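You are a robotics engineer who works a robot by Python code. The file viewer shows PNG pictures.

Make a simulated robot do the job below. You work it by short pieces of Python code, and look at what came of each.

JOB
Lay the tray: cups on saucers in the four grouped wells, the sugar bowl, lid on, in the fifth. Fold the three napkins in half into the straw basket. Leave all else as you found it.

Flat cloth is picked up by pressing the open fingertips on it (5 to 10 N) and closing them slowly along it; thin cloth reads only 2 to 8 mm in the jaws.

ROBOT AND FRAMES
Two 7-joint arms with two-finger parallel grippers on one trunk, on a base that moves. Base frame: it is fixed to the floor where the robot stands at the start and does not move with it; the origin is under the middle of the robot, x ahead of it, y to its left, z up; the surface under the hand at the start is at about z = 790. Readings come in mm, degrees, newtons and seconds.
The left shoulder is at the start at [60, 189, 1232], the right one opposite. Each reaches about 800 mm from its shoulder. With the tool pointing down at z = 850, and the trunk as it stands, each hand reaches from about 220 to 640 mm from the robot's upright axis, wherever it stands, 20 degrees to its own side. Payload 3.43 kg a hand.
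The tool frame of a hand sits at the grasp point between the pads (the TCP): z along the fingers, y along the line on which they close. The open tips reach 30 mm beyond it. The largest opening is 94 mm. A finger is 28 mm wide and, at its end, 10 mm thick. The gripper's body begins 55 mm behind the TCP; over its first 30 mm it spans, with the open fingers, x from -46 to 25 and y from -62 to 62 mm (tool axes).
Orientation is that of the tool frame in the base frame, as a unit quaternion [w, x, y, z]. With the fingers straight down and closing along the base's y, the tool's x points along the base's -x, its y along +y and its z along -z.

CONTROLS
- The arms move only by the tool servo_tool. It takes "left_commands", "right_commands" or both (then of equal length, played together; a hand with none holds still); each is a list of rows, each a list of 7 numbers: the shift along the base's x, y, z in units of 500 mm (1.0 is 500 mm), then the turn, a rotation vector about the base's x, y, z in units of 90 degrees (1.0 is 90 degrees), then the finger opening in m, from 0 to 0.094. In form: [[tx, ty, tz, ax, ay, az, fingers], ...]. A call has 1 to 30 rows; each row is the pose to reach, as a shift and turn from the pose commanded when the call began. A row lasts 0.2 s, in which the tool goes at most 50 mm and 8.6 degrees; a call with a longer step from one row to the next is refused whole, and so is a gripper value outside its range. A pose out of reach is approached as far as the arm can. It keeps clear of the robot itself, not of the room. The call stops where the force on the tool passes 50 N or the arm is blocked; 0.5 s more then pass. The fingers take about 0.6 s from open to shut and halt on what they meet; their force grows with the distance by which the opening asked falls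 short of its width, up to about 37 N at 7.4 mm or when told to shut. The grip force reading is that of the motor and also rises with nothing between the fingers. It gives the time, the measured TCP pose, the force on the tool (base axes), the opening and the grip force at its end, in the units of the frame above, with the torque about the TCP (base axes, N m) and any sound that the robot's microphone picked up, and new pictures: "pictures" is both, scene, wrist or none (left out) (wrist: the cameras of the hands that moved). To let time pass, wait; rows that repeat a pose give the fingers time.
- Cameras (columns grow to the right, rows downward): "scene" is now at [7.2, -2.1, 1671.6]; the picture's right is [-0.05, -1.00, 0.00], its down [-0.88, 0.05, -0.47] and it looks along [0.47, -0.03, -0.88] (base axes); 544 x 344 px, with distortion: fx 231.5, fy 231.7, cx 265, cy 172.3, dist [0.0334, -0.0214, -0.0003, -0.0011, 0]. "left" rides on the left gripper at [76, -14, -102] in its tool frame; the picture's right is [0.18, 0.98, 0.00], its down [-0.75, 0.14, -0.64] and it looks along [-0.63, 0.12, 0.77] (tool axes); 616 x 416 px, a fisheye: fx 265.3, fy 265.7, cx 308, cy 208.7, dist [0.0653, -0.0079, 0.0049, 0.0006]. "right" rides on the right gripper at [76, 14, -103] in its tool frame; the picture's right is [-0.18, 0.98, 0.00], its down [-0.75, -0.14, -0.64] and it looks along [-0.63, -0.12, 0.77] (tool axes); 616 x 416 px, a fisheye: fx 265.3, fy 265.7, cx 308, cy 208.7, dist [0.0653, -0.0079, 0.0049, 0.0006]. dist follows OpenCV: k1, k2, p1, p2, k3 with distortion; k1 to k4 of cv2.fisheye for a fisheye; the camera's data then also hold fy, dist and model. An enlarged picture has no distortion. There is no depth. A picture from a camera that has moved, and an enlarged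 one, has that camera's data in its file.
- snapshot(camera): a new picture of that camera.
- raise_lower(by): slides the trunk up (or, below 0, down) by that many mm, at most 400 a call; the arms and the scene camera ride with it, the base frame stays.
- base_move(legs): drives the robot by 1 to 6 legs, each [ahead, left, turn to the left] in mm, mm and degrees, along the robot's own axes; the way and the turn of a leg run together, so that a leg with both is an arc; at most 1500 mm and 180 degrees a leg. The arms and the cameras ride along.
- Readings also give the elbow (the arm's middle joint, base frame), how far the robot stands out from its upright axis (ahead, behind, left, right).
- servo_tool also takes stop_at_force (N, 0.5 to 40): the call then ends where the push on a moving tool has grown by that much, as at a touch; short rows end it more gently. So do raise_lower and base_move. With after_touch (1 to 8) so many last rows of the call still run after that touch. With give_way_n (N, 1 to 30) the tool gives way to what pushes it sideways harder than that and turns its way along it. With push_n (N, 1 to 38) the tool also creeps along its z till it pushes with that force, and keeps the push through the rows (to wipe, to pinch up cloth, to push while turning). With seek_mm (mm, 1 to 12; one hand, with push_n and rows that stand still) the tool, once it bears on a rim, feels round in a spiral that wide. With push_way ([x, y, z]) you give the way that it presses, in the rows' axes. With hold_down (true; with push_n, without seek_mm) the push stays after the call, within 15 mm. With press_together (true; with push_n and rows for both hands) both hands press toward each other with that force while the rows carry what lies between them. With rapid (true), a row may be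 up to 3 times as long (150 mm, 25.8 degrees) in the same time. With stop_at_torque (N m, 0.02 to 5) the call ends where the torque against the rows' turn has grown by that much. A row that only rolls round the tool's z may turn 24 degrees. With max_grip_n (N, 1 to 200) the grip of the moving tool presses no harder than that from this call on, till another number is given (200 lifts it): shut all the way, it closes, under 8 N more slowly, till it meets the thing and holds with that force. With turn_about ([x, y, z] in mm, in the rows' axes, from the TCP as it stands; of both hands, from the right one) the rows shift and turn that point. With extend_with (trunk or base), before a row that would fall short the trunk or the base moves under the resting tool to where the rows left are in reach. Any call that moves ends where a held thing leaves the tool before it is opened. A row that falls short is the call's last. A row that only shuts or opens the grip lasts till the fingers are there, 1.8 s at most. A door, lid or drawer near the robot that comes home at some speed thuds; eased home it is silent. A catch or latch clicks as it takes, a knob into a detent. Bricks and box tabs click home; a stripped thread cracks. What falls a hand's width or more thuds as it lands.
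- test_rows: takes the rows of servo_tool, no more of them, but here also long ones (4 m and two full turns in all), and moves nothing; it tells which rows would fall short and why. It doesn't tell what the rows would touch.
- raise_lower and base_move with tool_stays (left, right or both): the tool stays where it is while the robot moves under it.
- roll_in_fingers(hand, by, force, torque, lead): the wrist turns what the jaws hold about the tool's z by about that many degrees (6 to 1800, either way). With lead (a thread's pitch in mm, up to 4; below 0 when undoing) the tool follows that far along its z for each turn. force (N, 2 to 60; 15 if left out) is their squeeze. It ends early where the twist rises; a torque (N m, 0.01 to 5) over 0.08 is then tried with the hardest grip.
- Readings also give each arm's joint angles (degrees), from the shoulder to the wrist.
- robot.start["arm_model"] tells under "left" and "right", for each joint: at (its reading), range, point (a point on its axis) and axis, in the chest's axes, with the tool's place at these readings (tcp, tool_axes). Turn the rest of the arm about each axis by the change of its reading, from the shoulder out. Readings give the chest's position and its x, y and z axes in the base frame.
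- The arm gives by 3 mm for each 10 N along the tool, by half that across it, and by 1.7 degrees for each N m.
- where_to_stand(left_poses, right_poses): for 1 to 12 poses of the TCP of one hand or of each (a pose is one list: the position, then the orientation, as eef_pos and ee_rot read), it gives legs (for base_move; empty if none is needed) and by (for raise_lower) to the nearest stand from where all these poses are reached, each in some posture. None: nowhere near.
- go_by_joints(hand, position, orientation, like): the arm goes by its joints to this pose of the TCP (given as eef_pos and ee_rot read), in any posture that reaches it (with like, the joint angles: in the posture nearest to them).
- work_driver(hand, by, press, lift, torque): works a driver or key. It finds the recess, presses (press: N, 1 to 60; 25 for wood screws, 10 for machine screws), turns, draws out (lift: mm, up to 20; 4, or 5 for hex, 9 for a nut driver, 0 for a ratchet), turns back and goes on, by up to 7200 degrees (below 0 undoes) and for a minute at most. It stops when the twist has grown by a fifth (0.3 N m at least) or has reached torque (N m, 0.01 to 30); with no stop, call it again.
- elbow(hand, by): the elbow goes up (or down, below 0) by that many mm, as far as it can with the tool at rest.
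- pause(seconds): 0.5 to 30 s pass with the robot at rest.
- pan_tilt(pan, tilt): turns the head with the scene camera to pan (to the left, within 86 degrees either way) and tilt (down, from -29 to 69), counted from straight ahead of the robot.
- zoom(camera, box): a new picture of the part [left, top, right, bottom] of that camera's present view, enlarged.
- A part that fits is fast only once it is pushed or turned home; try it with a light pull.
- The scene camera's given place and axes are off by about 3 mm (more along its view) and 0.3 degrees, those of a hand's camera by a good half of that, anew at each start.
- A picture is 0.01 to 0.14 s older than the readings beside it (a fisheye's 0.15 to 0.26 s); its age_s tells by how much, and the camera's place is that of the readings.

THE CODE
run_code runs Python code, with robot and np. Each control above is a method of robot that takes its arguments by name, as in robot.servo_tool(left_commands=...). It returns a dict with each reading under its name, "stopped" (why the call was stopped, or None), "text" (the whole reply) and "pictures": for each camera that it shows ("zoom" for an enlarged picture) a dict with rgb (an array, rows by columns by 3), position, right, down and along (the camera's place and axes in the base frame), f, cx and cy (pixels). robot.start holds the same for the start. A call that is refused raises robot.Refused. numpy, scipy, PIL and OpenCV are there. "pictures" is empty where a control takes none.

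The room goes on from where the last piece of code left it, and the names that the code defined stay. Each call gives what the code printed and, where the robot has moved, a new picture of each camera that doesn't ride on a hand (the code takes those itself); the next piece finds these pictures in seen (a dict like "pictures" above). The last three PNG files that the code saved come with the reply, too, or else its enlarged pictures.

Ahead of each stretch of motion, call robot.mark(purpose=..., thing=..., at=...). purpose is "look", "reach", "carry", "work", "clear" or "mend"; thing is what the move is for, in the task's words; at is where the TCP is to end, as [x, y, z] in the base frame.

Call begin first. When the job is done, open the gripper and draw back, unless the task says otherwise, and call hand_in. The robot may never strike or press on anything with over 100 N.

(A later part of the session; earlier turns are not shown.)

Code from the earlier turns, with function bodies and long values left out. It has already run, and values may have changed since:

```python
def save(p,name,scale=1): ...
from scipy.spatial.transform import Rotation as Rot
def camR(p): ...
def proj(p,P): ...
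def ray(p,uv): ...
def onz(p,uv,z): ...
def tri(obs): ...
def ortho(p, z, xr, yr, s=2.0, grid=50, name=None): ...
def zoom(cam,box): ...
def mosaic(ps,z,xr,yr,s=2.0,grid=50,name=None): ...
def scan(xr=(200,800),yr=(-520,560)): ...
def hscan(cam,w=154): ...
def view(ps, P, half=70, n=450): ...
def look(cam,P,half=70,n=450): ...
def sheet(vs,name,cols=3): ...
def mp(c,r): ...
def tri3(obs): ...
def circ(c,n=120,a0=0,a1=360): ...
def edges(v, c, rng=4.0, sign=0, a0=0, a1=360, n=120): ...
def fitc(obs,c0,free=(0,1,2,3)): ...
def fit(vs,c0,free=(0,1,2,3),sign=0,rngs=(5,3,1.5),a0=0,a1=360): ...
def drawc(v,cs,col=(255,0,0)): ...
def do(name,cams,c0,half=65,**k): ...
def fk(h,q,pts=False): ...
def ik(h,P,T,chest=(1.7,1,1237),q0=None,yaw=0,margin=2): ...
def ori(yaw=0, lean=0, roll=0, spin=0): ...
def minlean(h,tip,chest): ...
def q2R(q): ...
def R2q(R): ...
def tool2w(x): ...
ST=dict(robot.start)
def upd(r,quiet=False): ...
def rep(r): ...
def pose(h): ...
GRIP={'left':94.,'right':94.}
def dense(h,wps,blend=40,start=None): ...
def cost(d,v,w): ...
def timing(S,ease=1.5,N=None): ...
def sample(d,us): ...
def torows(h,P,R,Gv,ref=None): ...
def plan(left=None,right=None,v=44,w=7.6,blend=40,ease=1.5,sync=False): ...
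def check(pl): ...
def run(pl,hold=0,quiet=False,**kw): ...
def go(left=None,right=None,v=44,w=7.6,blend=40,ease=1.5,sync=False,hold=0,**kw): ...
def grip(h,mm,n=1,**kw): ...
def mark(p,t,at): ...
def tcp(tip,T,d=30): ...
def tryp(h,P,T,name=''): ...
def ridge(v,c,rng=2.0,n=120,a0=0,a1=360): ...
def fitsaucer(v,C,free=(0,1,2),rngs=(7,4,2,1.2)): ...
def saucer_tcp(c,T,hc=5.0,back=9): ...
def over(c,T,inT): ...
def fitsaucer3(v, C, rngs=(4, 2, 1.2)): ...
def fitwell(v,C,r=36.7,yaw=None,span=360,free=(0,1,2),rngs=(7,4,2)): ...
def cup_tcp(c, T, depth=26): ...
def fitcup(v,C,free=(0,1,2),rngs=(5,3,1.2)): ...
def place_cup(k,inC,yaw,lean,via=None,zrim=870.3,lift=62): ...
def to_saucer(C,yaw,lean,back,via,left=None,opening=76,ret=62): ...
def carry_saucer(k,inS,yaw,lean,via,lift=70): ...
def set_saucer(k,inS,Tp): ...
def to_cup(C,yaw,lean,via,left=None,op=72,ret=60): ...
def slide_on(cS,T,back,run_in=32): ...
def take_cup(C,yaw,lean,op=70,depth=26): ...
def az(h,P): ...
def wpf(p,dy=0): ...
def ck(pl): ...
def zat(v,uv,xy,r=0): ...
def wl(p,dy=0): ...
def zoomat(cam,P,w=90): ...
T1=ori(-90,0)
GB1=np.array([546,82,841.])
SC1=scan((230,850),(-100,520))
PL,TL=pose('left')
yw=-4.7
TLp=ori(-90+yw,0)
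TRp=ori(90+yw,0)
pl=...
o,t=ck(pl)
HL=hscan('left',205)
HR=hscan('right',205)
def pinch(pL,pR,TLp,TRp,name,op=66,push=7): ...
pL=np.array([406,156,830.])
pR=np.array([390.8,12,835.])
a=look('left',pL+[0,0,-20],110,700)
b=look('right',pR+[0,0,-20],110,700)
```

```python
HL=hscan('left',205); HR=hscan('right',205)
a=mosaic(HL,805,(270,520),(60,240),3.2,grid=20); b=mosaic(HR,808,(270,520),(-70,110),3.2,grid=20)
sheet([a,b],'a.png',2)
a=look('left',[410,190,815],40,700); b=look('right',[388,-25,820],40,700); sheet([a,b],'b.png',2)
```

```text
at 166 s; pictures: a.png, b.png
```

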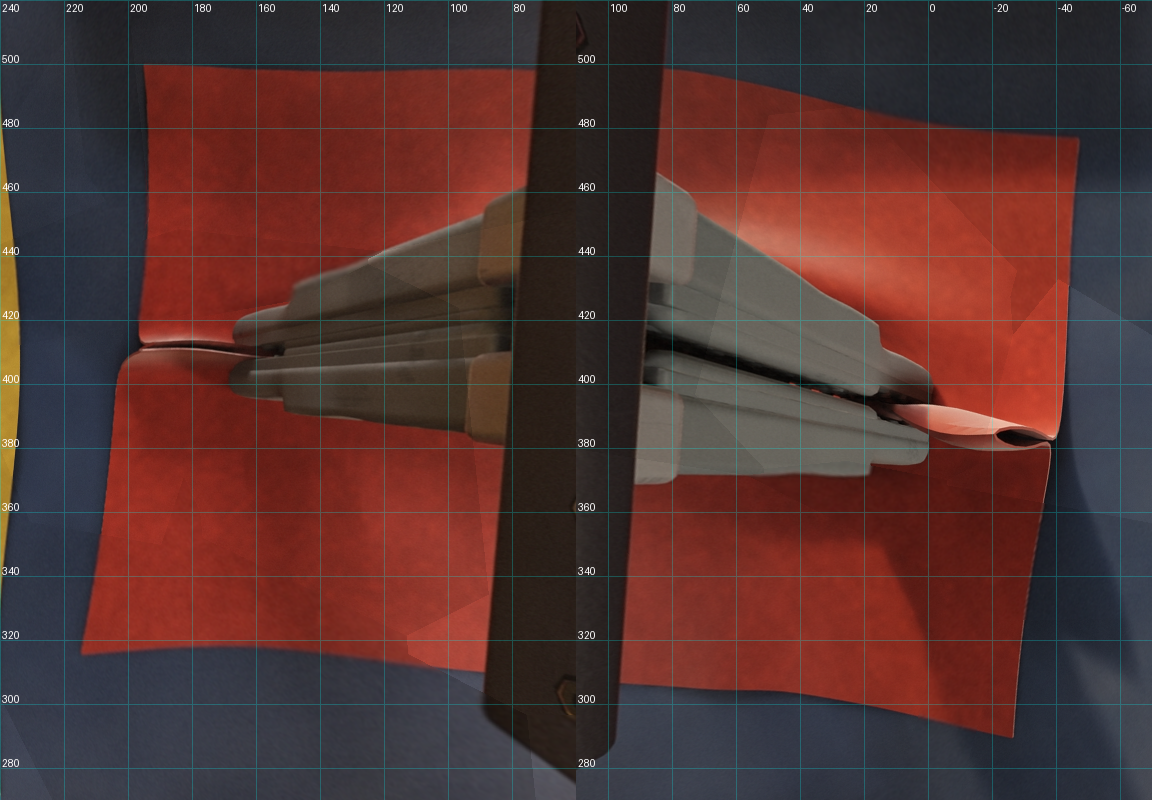

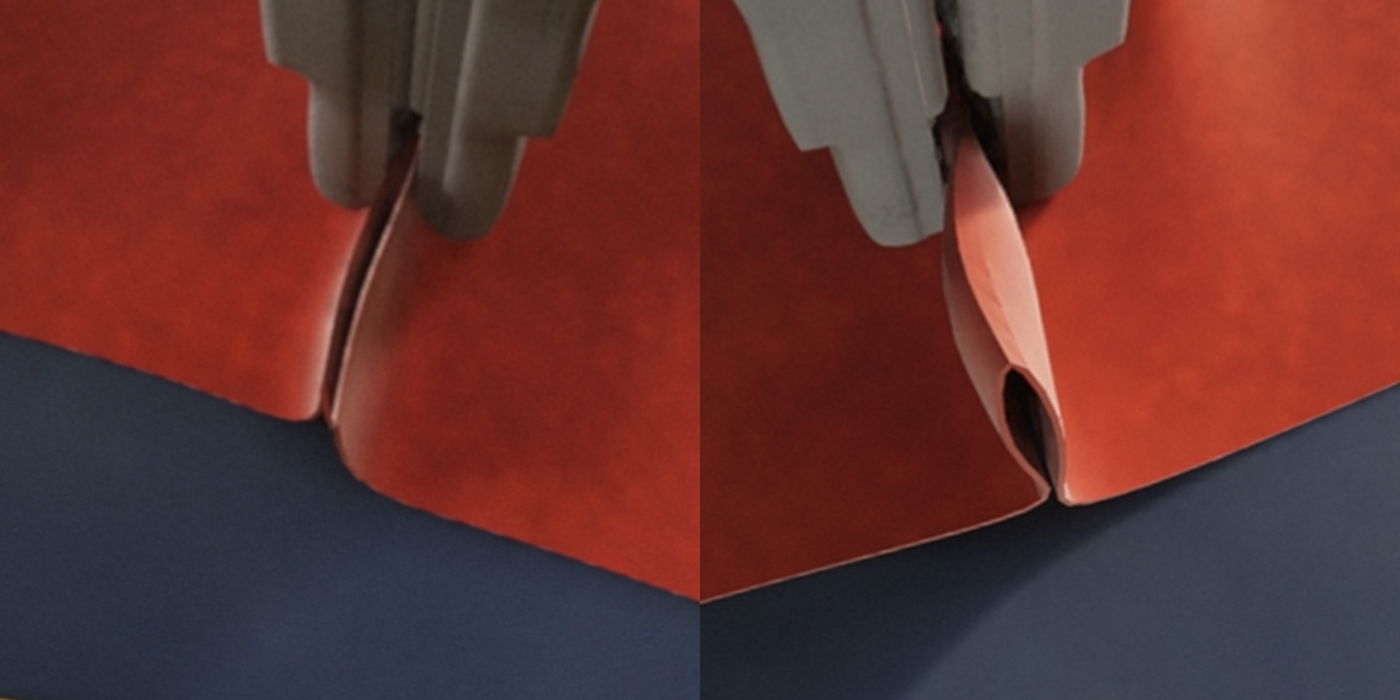

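```python
ZT={'left':807.1,'right':808.8}; OFF={'left':np.array([0,0.]),'right':np.array([-2.2,5.5])}  # left-hand frame is the reference
def two(x,y,h,lean=0,yaw=0,sp=147):
    Z=Rot.from_euler('z',yaw,degrees=True).as_matrix(); Ry=Rot.from_euler('y',-lean,degrees=True).as_matrix(); out={}
    for hd,s in (('left',1),('right',-1)):
        T=Z@Ry@ori(-90*s,0); tip=np.array([x,y,ZT[hd]+h])+Z@np.array([0,s*sp/2,0]); tip[:2]+=OFF[hd]
        out[hd]=(tip-27*T[:,2],T)
    return out
def plan2(ws,op=None,**k):
    L=[two(*w)['left']+((op[i],) if op else ()) for i,w in enumerate(ws)]; R=[two(*w)['right']+((op[i],) if op else ()) for i,w in enumerate(ws)]
    return plan(left=L,right=R,sync=True,**k)
mark('carry','red napkin',two(597,83,14,25)['left'][0])
ws=[(404,81,70,0,-5.4,148),(425,82,155,3,-4),(600,83,158,20,0),(688,83,135,28,0)]
pl=plan2(ws+[(688,83,95,28,0),(597,83,14,25,0)],v=[16,24,28,24,14,14],blend=[30,50,40,5,5]); o,t=ck(pl); print(t); assert o
pl=plan2(ws,v=[16,24,28,24],blend=[30,50,40],ease=2); o,t=ck(pl); assert o
run(pl)
def views(x,h,half=110):
    a=look('left',[x,175,807+h],half,700); b=look('right',[x,-5,808+h],half,700); sheet([a,b],'a.png',2)
    save(look('scene',[630,80,830],200,900),'b.png')
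views(688,80)
```

```text
every row is in reach
t=170.1 stopped=None
 left pos [674.6, 156.7, 962.1] F [-2.3, -1.2, 0.1] open 2.2 grip 37.3 q [-19.8, 59.4, 7.8, 52.7, -17.0, 34.9, -58.3]
 right pos [673.7, 14.7, 963.7] F [0.3, 0.3, -0.6] open 2.2 grip 10.6 q [-5.7, 46.2, 24.1, 54.1, -5.4, 28.2, -79.9] {"left joints allow a turn about the tool's z of": [110.0, -230.0], "right joints allow a turn about the tool's z of": [250.0, -90.0]}
at 171 s; pictures: scene, a.png, b.png
```

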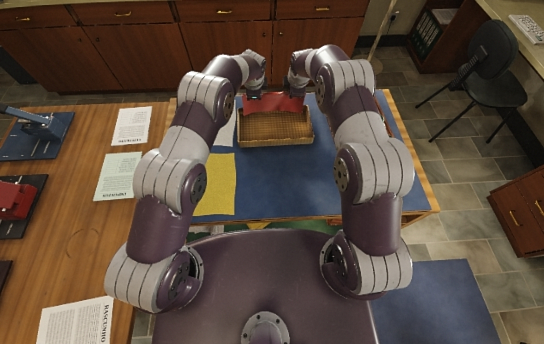

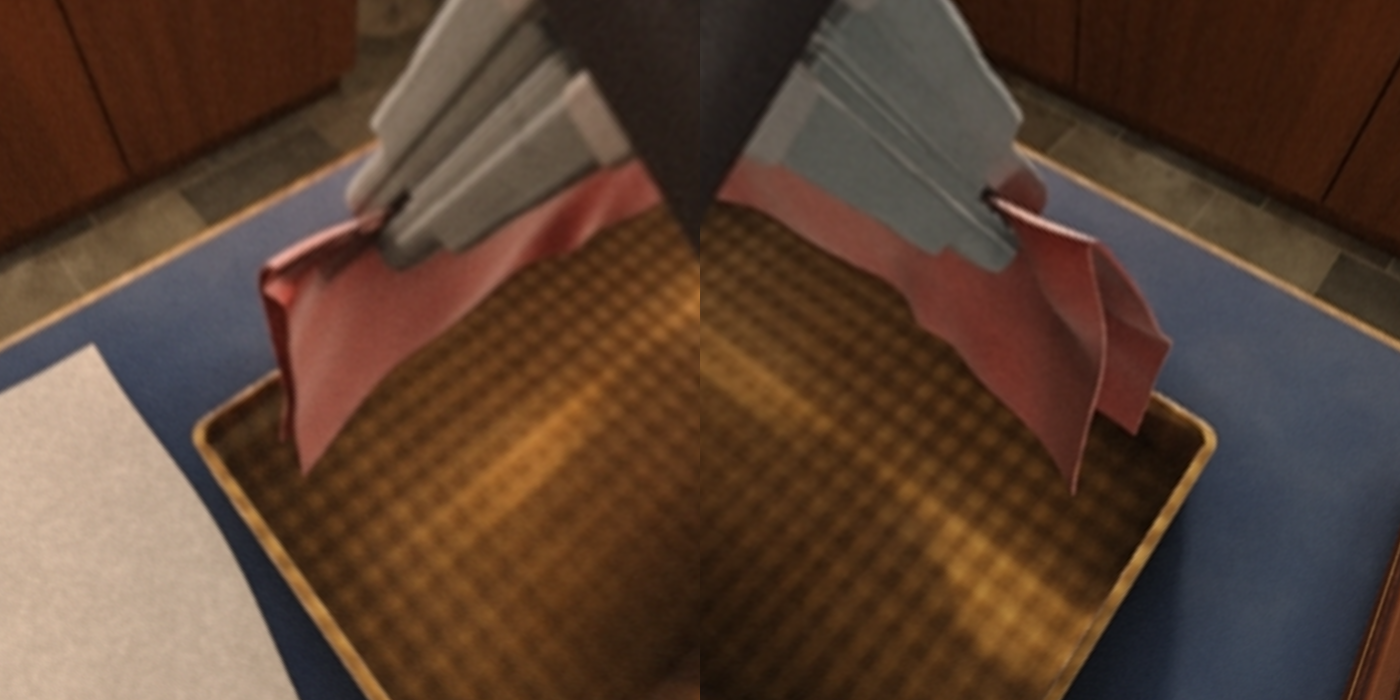

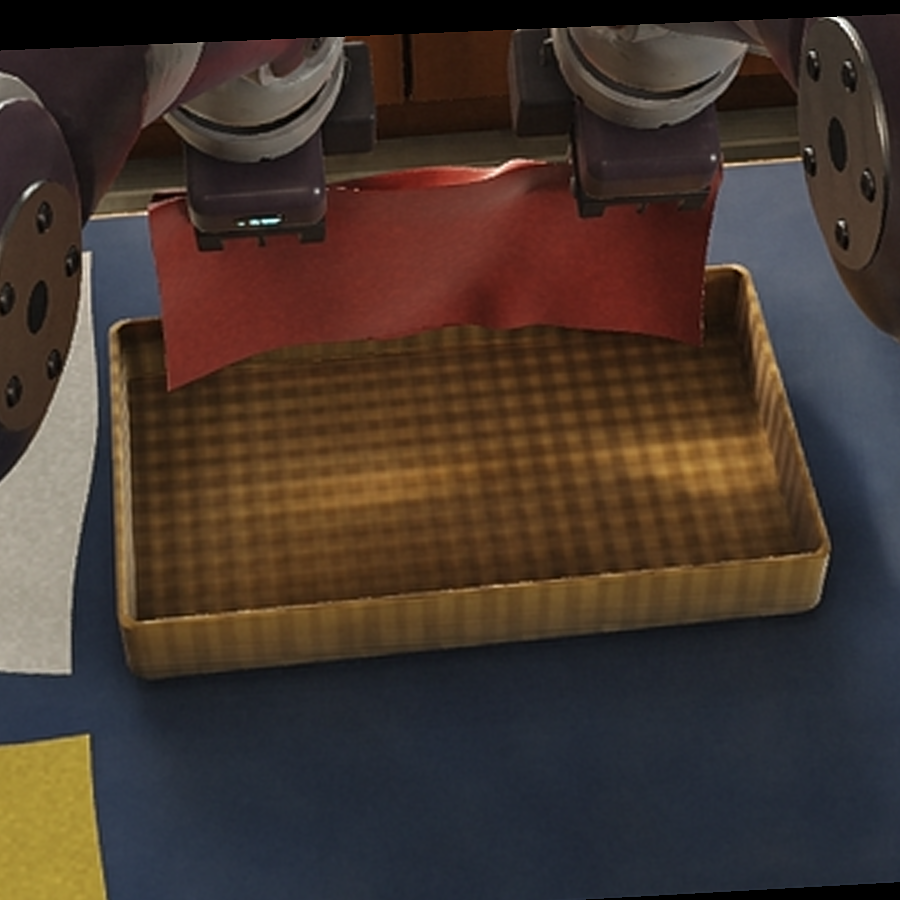

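```python
a=look('left',[688,175,887],110,700); b=look('right',[688,-5,888],110,700); s=look('scene',[630,80,830],200,900)
print('L corner',tri([(a,[303,473]),(s,[170,389])]))
print('R corner',tri([(b,[374,494]),(s,[702,345])]))
print('far layer L',onz(a,[286,440],850),'R',onz(b,[437,434],852))
print('near layer L',onz(a,[303,473],848),'R',onz(b,[374,494],850))
print('rim far-left',onz(a,[198,432],847),'far-right',onz(b,[514,438],851))
print('scene rim',onz(s,[[112,322],[745,268],[828,550],[128,625]],848).round(1))
```

```text
L corner (array([683.14128864, 202.16158345, 827.40944867]), [0.5498403569701407, 0.5498403569700661])
R corner (array([663.11375047, -35.22399193, 851.22276476]), [3.225040710626389, 3.225040710626434])
far layer L [689.86206135 202.46520714 850.        ] R [695.81036844 -37.81494953 852.        ]
near layer L [676.93268698 204.51130156 848.        ] R [665.33574761 -32.29736186 850.        ]
rim far-left [713.29713752 225.42350965 847.        ] far-right [711.43200865 -60.40164937 851.        ]
scene rim [[708.3 226.2 848. ]
 [709.4 -67.5 848. ]
 [542.8 -68.9 848. ]
 [537.6 222.3 848. ]]
at 171 s; pictures: 755_zoom.png, 758_zoom.png, 761_zoom.png
```

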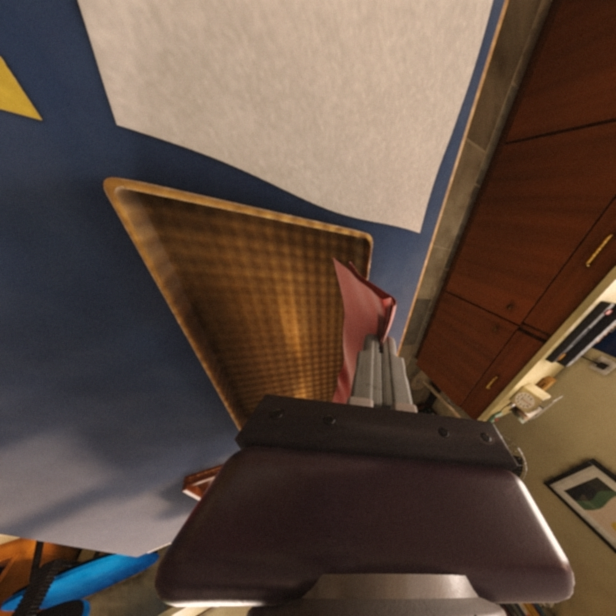

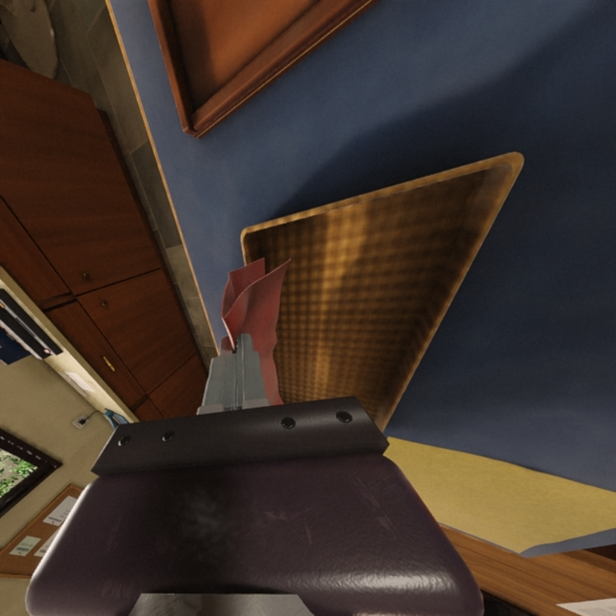

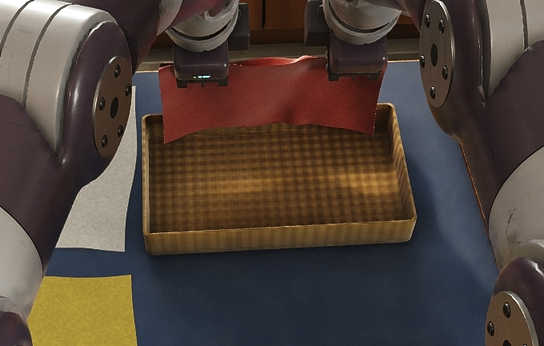

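```python
LAY=lambda y,hz:[(745,y,120,40,0),(690,y,112,34,0),(655,y,96,30,0),(625,y,68,27,0),(606,y,40,25,0),(597,y,hz,25,0)]
mark('work','red napkin',two(597,82,16,25)['left'][0])
ws=[(700,82,165,32,0),(745,82,162,40,0)]+LAY(82,16)
pl=plan2(ws,v=[18,18,16,15,14,13,12,10],blend=[18,18,14,20,20,20,15],ease=2); o,t=ck(pl); print(len(pl['left'][0]),t); assert o
run(pl)
views(630,20)
```

```text
23 every row is in reach
t=176.0 stopped=None
 left pos [585.7, 155.2, 849.3] F [-2.0, -0.9, 2.9] open 2.2 grip 36.6 q [-23.0, 51.3, 28.4, 64.1, -38.2, 15.9, -31.9]
 right pos [582.2, 14.0, 850.6] F [0.4, 0.2, 0.3] open 2.2 grip 11.1 q [-6.6, 39.5, 43.7, 64.6, -20.6, 7.4, -63.6] {"left joints allow a turn about the tool's z of": [150.0, -220.0], "right joints allow a turn about the tool's z of": [250.0, -190.0]}
at 176 s; pictures: scene, a.png, b.png
```

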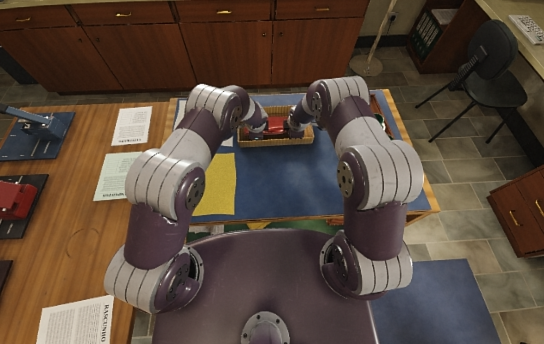

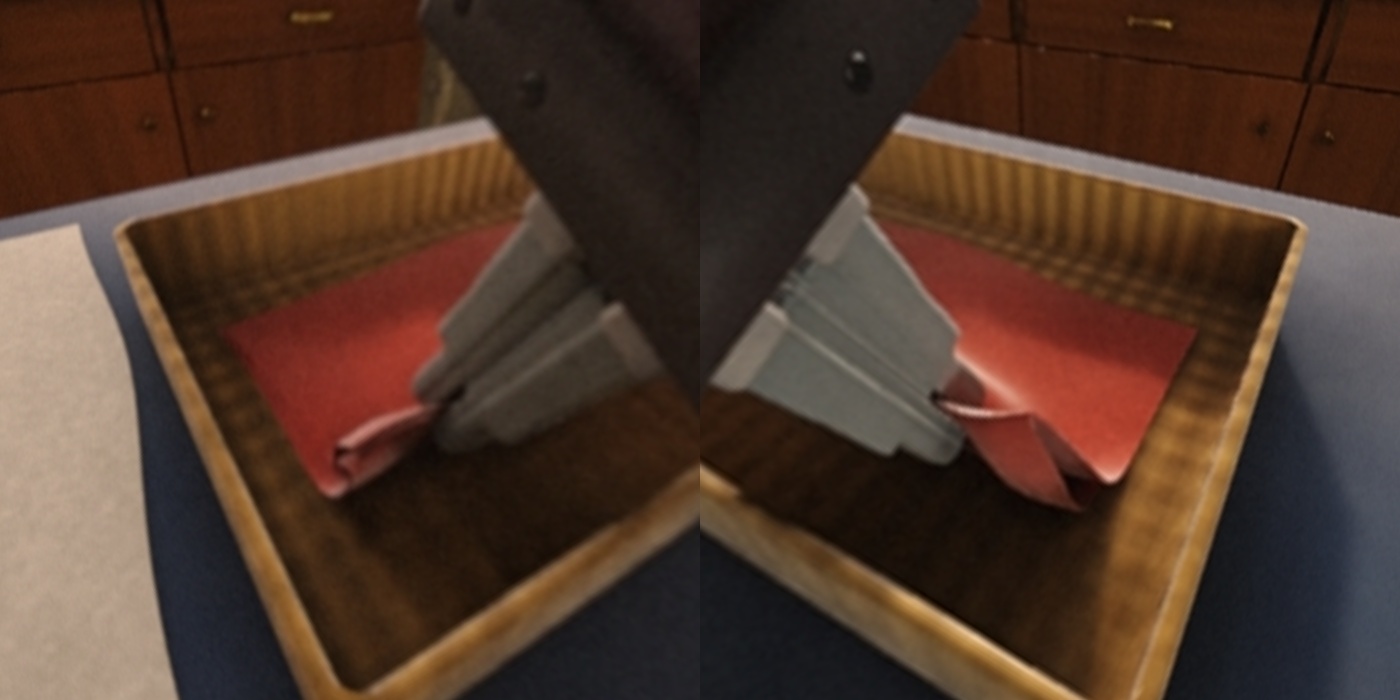

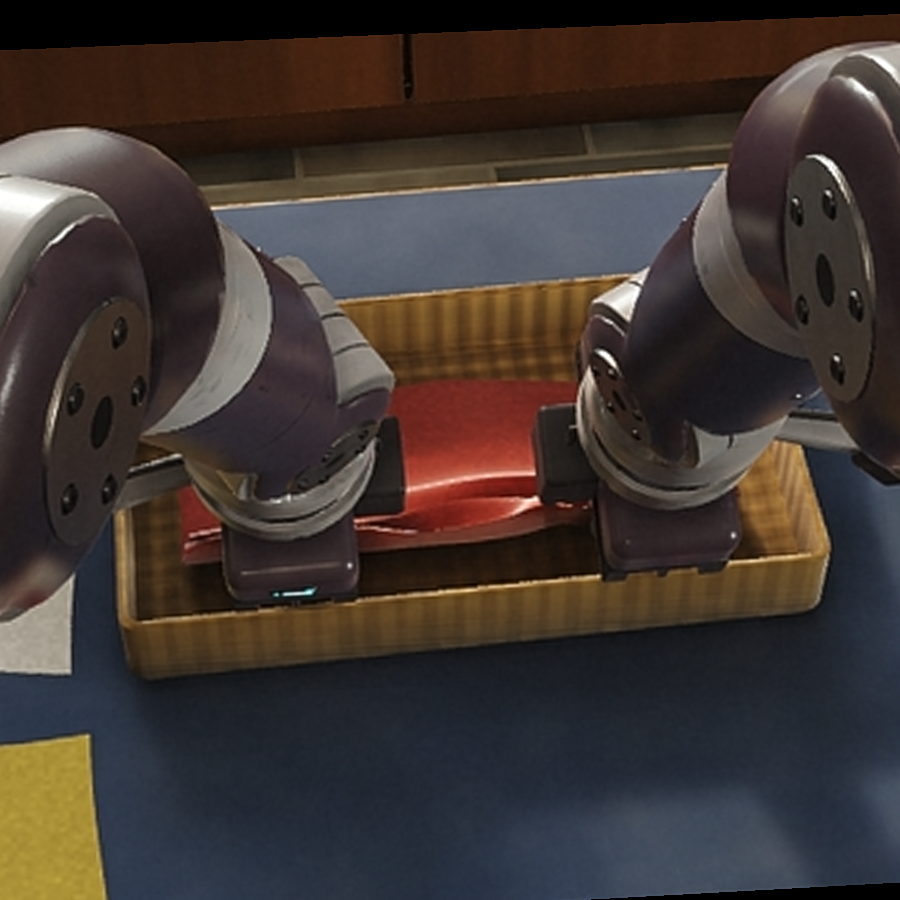

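```python
def release2(name,op=18,up=75):
    PL,TL=pose('left'); PR,TR=pose('right'); mark('clear',name,PL-up*TL[:,2])
    rows=[[0,0,0,0,0,0,op/1000]]
    upd(robot.servo_tool(left_commands=rows,right_commands=rows),True); GRIP['left']=GRIP['right']=op
    go(left=[(PL-up*TL[:,2],TL)],right=[(PR-up*TR[:,2],TR)],v=16,ease=1.5)
release2('red napkin')
views(625,10,120)
```

```text
t=178.4 stopped=None
 left pos [553.7, 154.5, 917.5] F [-1.8, -0.8, 0.0] open 18.4 grip 0.0 q [-24.7, 36.4, 30.4, 76.0, -37.0, 17.3, -31.6]
 right pos [550.9, 13.9, 918.0] F [0.3, -0.2, -0.4] open 18.0 grip 0.0 q [-7.1, 24.3, 44.2, 77.8, -18.7, 8.9, -65.1] {"left joints allow a turn about the tool's z of": [150.0, -220.0], "right joints allow a turn about the tool's z of": [250.0, -160.0]}
at 178 s; pictures: scene, a.png, b.png
```

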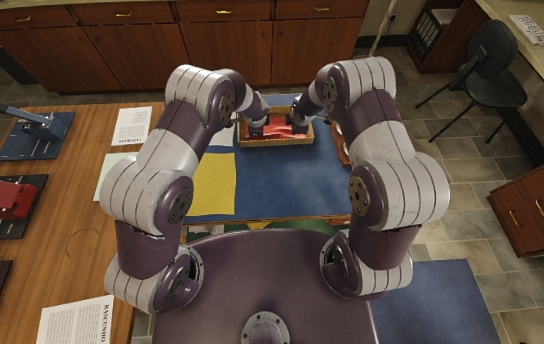

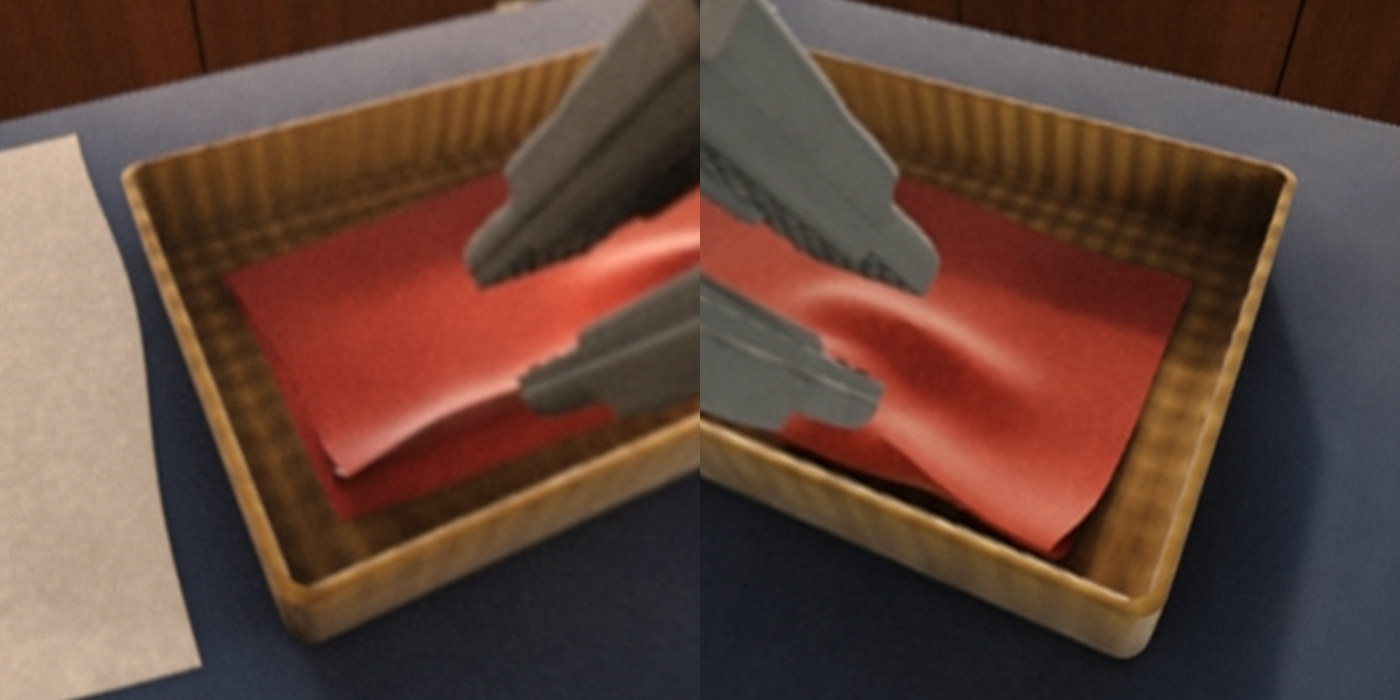

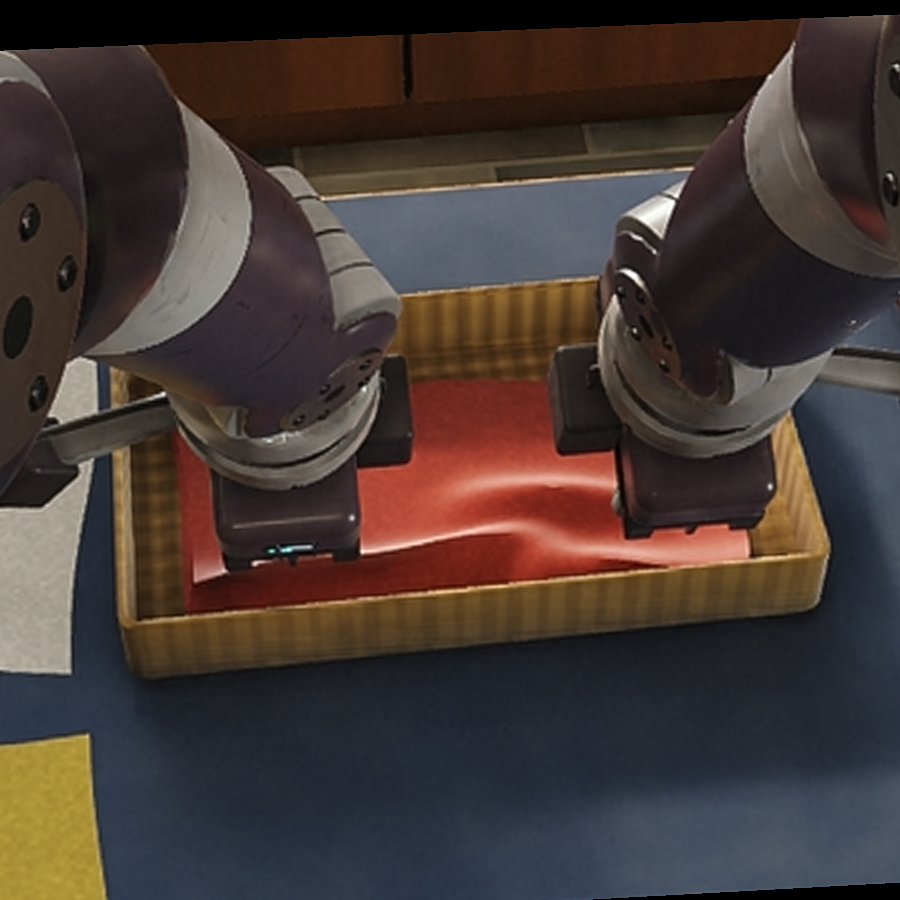

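```python
HL=hscan('left',205); HR=hscan('right',205)
a=mosaic(HL,811,(530,730),(60,240),3.6,grid=20); b=mosaic(HR,815,(530,730),(-70,110),3.6,grid=20)
sheet([a,b],'a.png',2)
a=look('left',[590,190,818],45,700); b=look('right',[575,-20,820],45,700); sheet([a,b],'b.png',2)
```

```text
at 178 s; pictures: a.png, b.png
```

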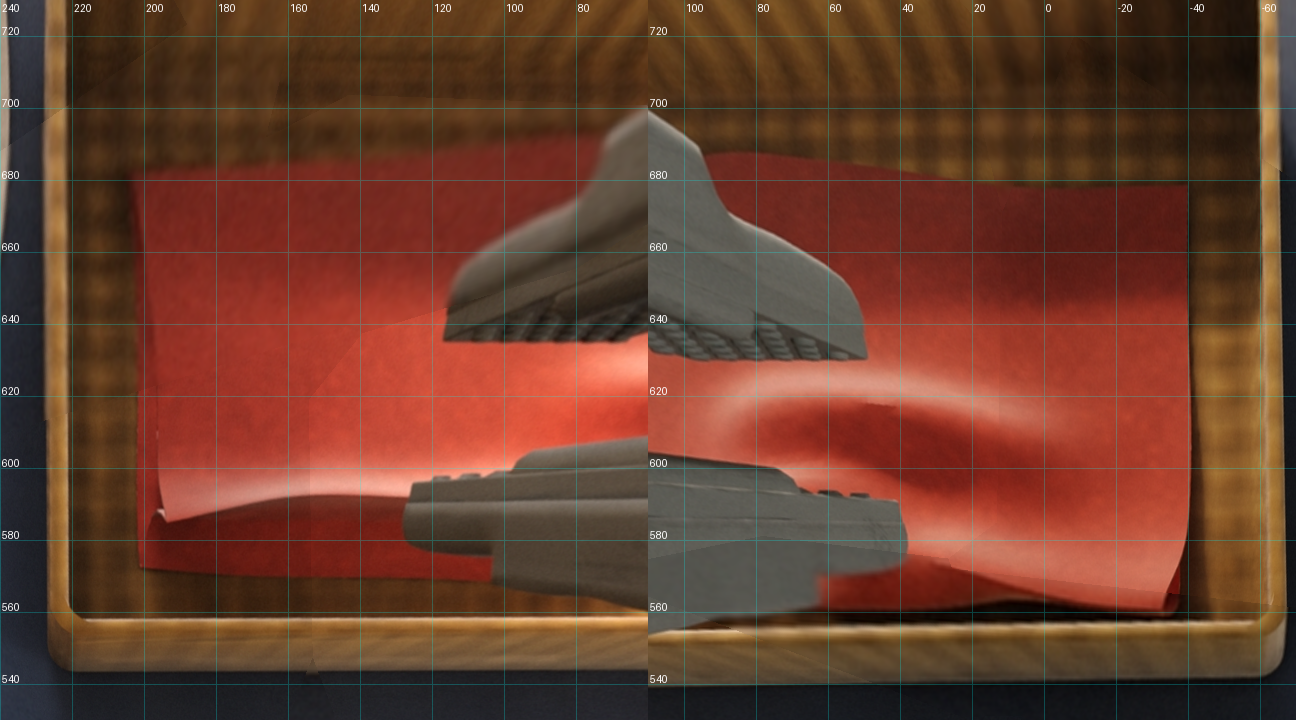

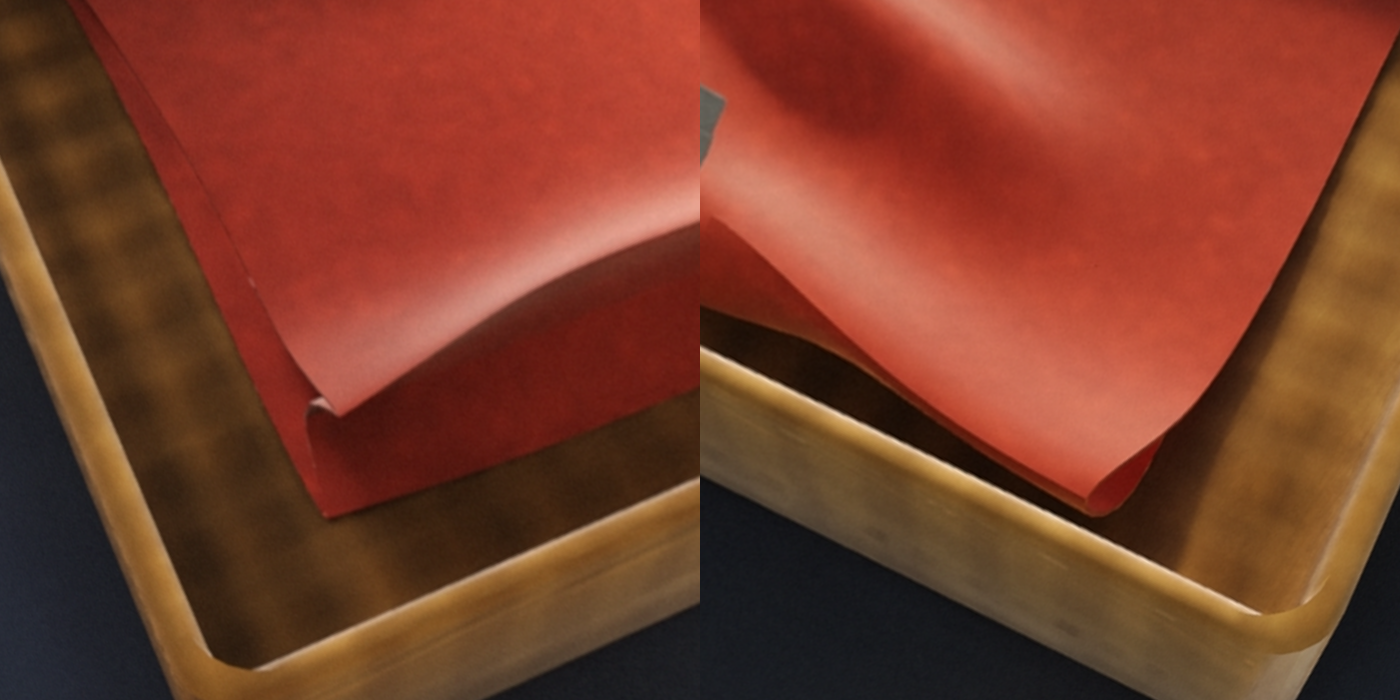

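```python
def topinch(x,y,yaw,name,via,op=48):
    t=two(x,y,24,0,yaw,149); mark('reach',name,two(x,y,0,0,yaw,149)['left'][0])
    pl=plan2(via+[(x,y,55,0,yaw,149),(x,y,24,0,yaw,149)],op=[op]*(len(via)+2),v=40,blend=[60]*len(via)+[20]); o,tx=ck(pl); print(tx); assert o
    run(pl)
    HL=hscan('left',205); HR=hscan('right',205)
    a=mosaic(HL,804,(x-150,x+150),(y-20,y+150),3,grid=20); b=mosaic(HR,808,(x-150,x+150),(y-150,y+20),3,grid=20)
    sheet([a,b],'a.png',2)
topinch(393,367,1.4,'yellow napkin',[(470,190,88,10,0,149)])
```

```text
every row is in reach
t=181.1 stopped=None
 left pos [390.8, 441.2, 857.8] F [0.1, 0.2, 0.1] open 48.2 grip 0.1 q [16.5, 32.4, 29.6, 103.5, -1.9, 14.3, -103.5]
 right pos [391.8, 297.3, 860.2] F [0.1, -0.3, -0.1] open 48.2 grip 0.1 q [-45.1, 43.8, 32.9, 64.8, 0.2, 38.0, -46.4] {"left joints allow a turn about the tool's z of": [60.0, -270.0], "right joints allow a turn about the tool's z of": [210.0, -120.0]}
at 181 s; pictures: scene, a.png
```

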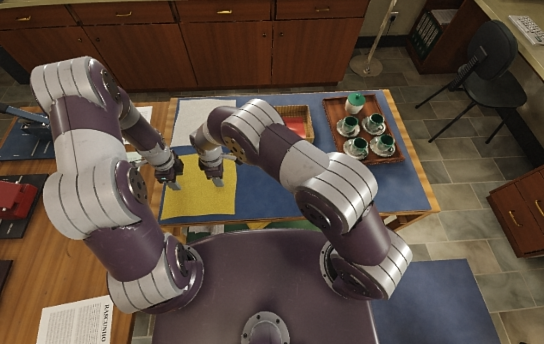

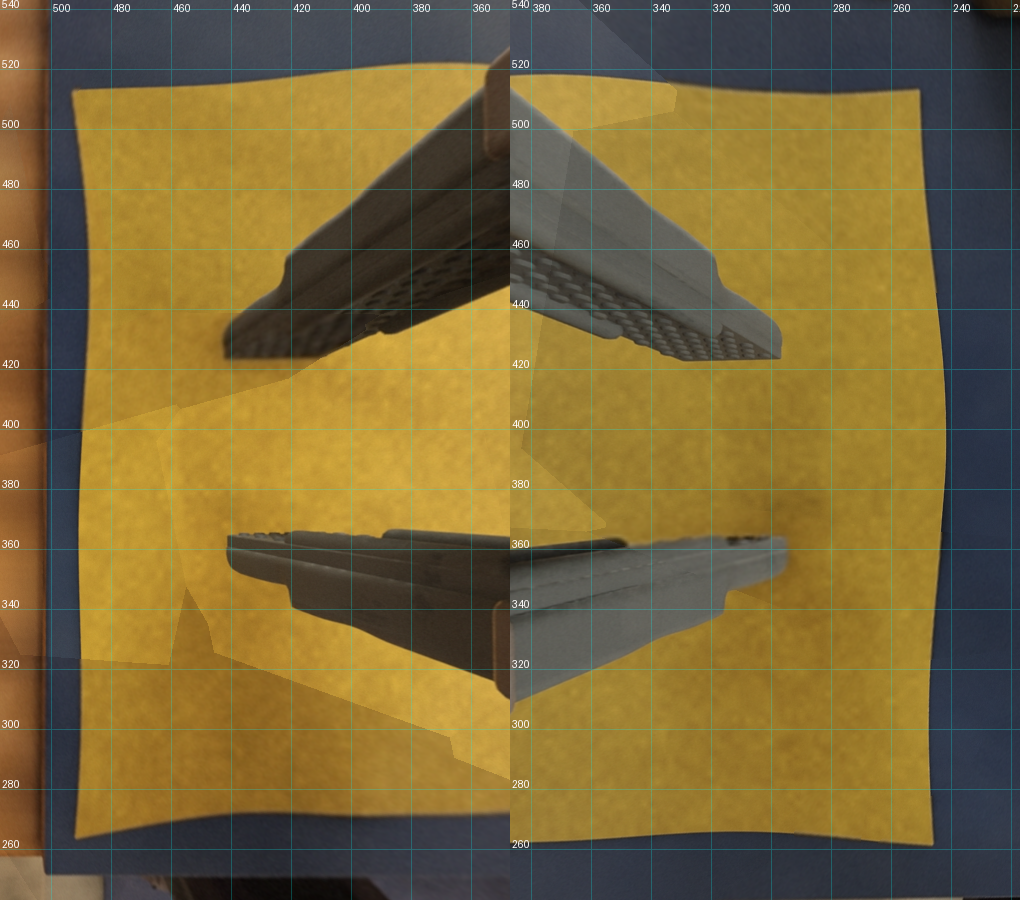

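```python
pL=np.array([391,441,833.]); pR=np.array([388,298,835.]); TLp=ori(-89,0); TRp=ori(91,0)
r=pinch(pL,pR,TLp,TRp,'yellow napkin',op=48)
def ridgeviews(x,y):
    HL=hscan('left',205); HR=hscan('right',205)
    a=mosaic(HL,805,(x-130,x+130),(y-20,y+150),3,grid=20); b=mosaic(HR,808,(x-130,x+130),(y-150,y+20),3,grid=20)
    sheet([a,b],'a.png',2)
    a=look('left',[x,y+105,815],40,700); b=look('right',[x,y-100,820],40,700); sheet([a,b],'b.png',2)
ridgeviews(390,367)
```

```text
t=188.5 stopped=None
 left pos [391.5, 441.5, 833.6] F [-0.1, -0.9, 7.0] open 1.8 grip 37.0 q [16.7, 36.4, 30.7, 100.8, -0.7, 12.0, -104.7]
 right pos [388.9, 299.0, 835.3] F [0.1, 1.5, 5.1] open 1.8 grip 37.2 q [-45.4, 47.5, 33.2, 63.0, 0.5, 36.0, -46.3] {'left_mean force': [-0.43, 0.19, 6.55], 'right_mean force': [-0.19, -0.55, 6.62], "left joints allow a turn about the tool's z of": [60.0, -280.0], "right joints allow a turn about the tool's z of": [210.0, -120.0]}
at 189 s; pictures: scene, a.png, b.png
```

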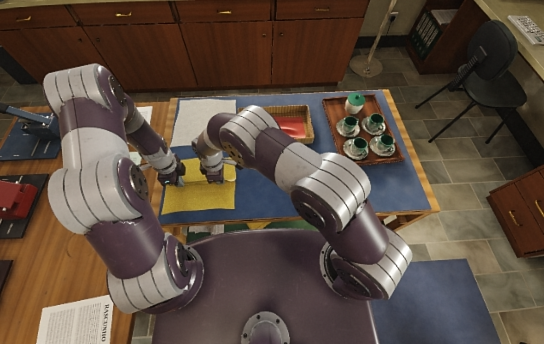

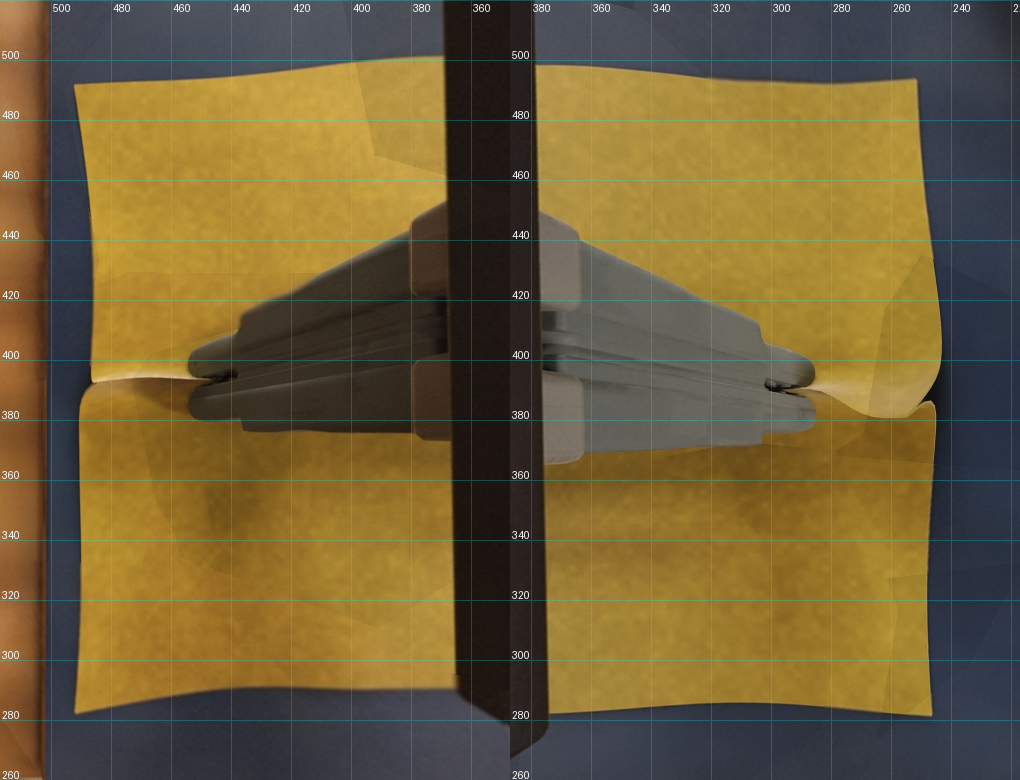

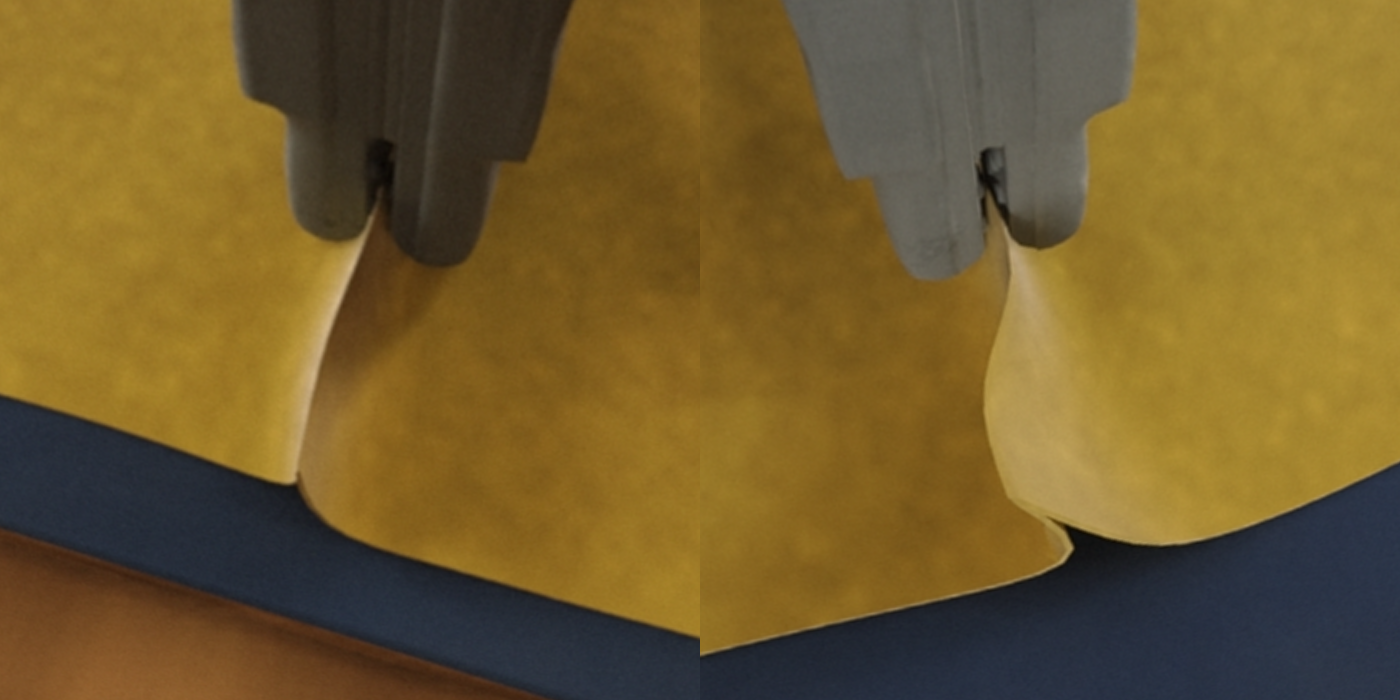

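```python
def carry2(x,y,yaw,name,hz):
    mark('carry',name,two(594,82,hz,25)['left'][0])
    ws=[(x,y,70,0,yaw,148),(x+15,y-20,168,2,yaw*0.8),(560,150,175,16,0),(690,84,176,31,0),(745,82,170,40,0)]
    v=[16,24,32,32,22]
    pl=plan2(ws,v=v,blend=[30,60,70,25],ease=2); o,t=ck(pl); print(len(pl['left'][0]),t); assert o
    run(pl); views(745,110)
carry2(392.5,367,1,'yellow napkin',22)
```

```text
25 every row is in reach
t=194.1 stopped=None
 left pos [727.6, 155.4, 995.5] F [-3.4, -1.6, 0.3] open 1.8 grip 37.0 q [-19.3, 64.2, 5.0, 44.9, -25.5, 30.2, -52.6]
 right pos [724.8, 13.0, 996.4] F [0.0, 0.0, -0.7] open 1.8 grip 36.8 q [-5.4, 49.1, 22.2, 49.0, -10.0, 19.9, -76.3] {"left joints allow a turn about the tool's z of": [120.0, -230.0], "right joints allow a turn about the tool's z of": [250.0, -90.0]}
at 195 s; pictures: scene, a.png, b.png
```

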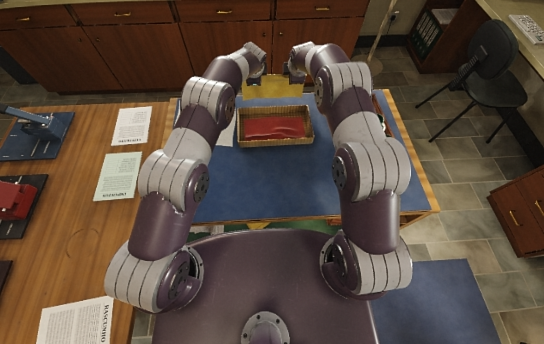

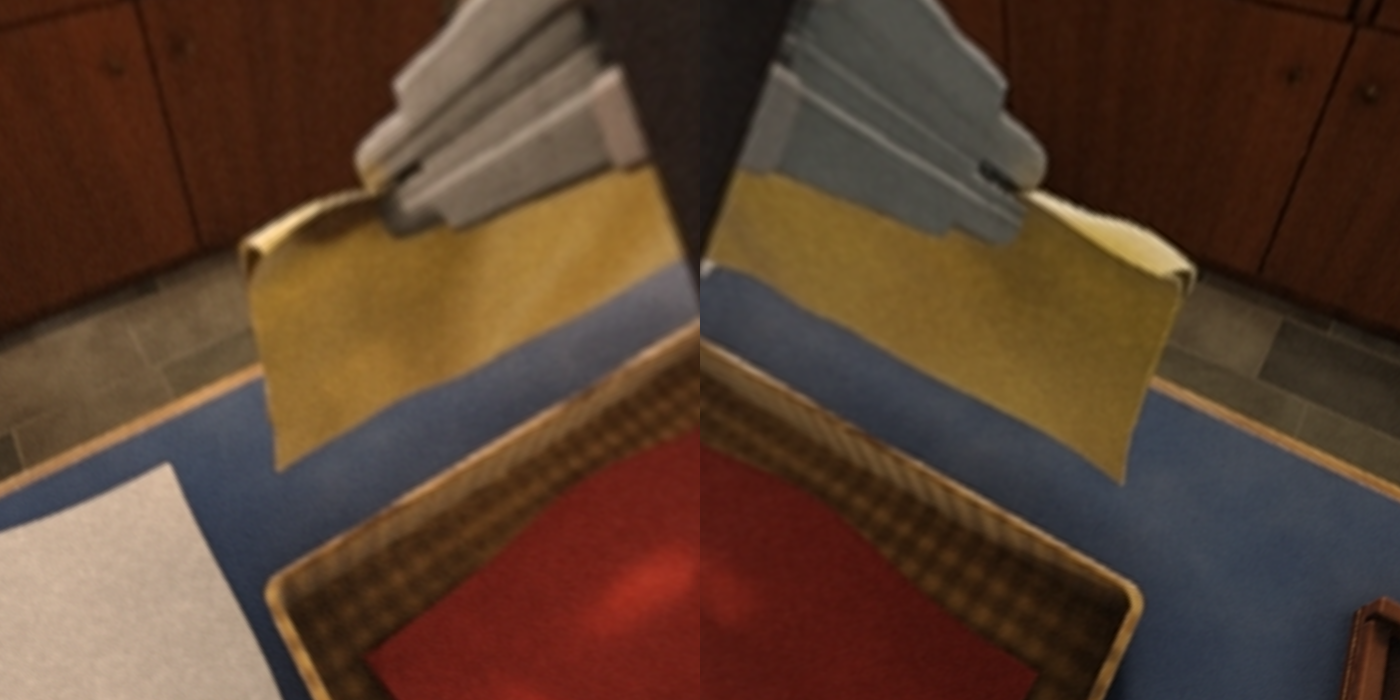

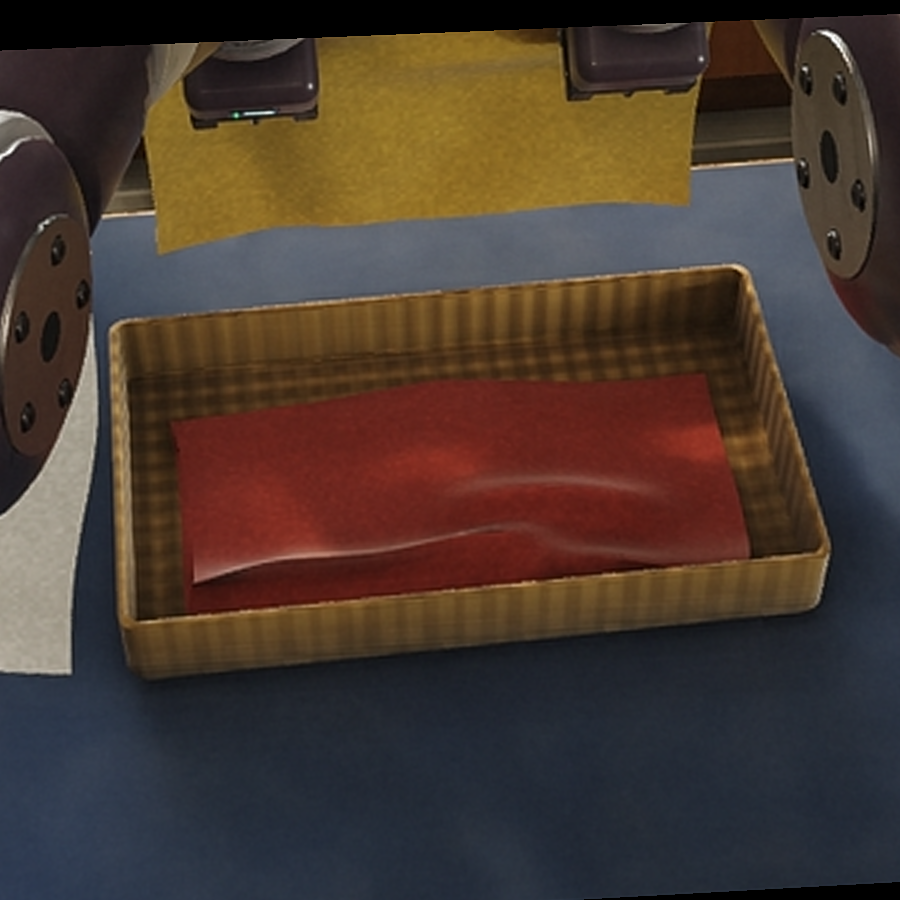

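```python
def lay2(name,xe,hz,y=82):
    mark('work',name,two(xe,y,hz,22)['left'][0])
    ws=[(742,y,130,39,0),(690,y,122,34,0),(652,y,106,29,0),(620,y,80,25,0),(xe+9,y,hz+26,23,0),(xe,y,hz,22,0)]
    pl=plan2(ws,v=[16,16,15,14,12,10],blend=[16,20,20,20,15],ease=2); o,t=ck(pl); print(len(pl['left'][0]),t); assert o
    run(pl); views(630,20)
lay2('yellow napkin',588,23)
```

```text
19 every row is in reach
t=198.9 stopped=None
 left pos [577.8, 155.4, 854.3] F [-1.8, -0.6, 0.4] open 1.8 grip 37.8 q [-22.9, 52.0, 23.8, 68.2, -29.4, 17.3, -40.3]
 right pos [575.8, 14.8, 857.1] F [0.3, -0.2, -0.1] open 1.8 grip 37.3 q [-6.8, 40.3, 38.6, 68.6, -13.8, 10.7, -70.3] {"left joints allow a turn about the tool's z of": [130.0, -220.0], "right joints allow a turn about the tool's z of": [250.0, -110.0]}
at 199 s; pictures: scene, a.png, b.png
```

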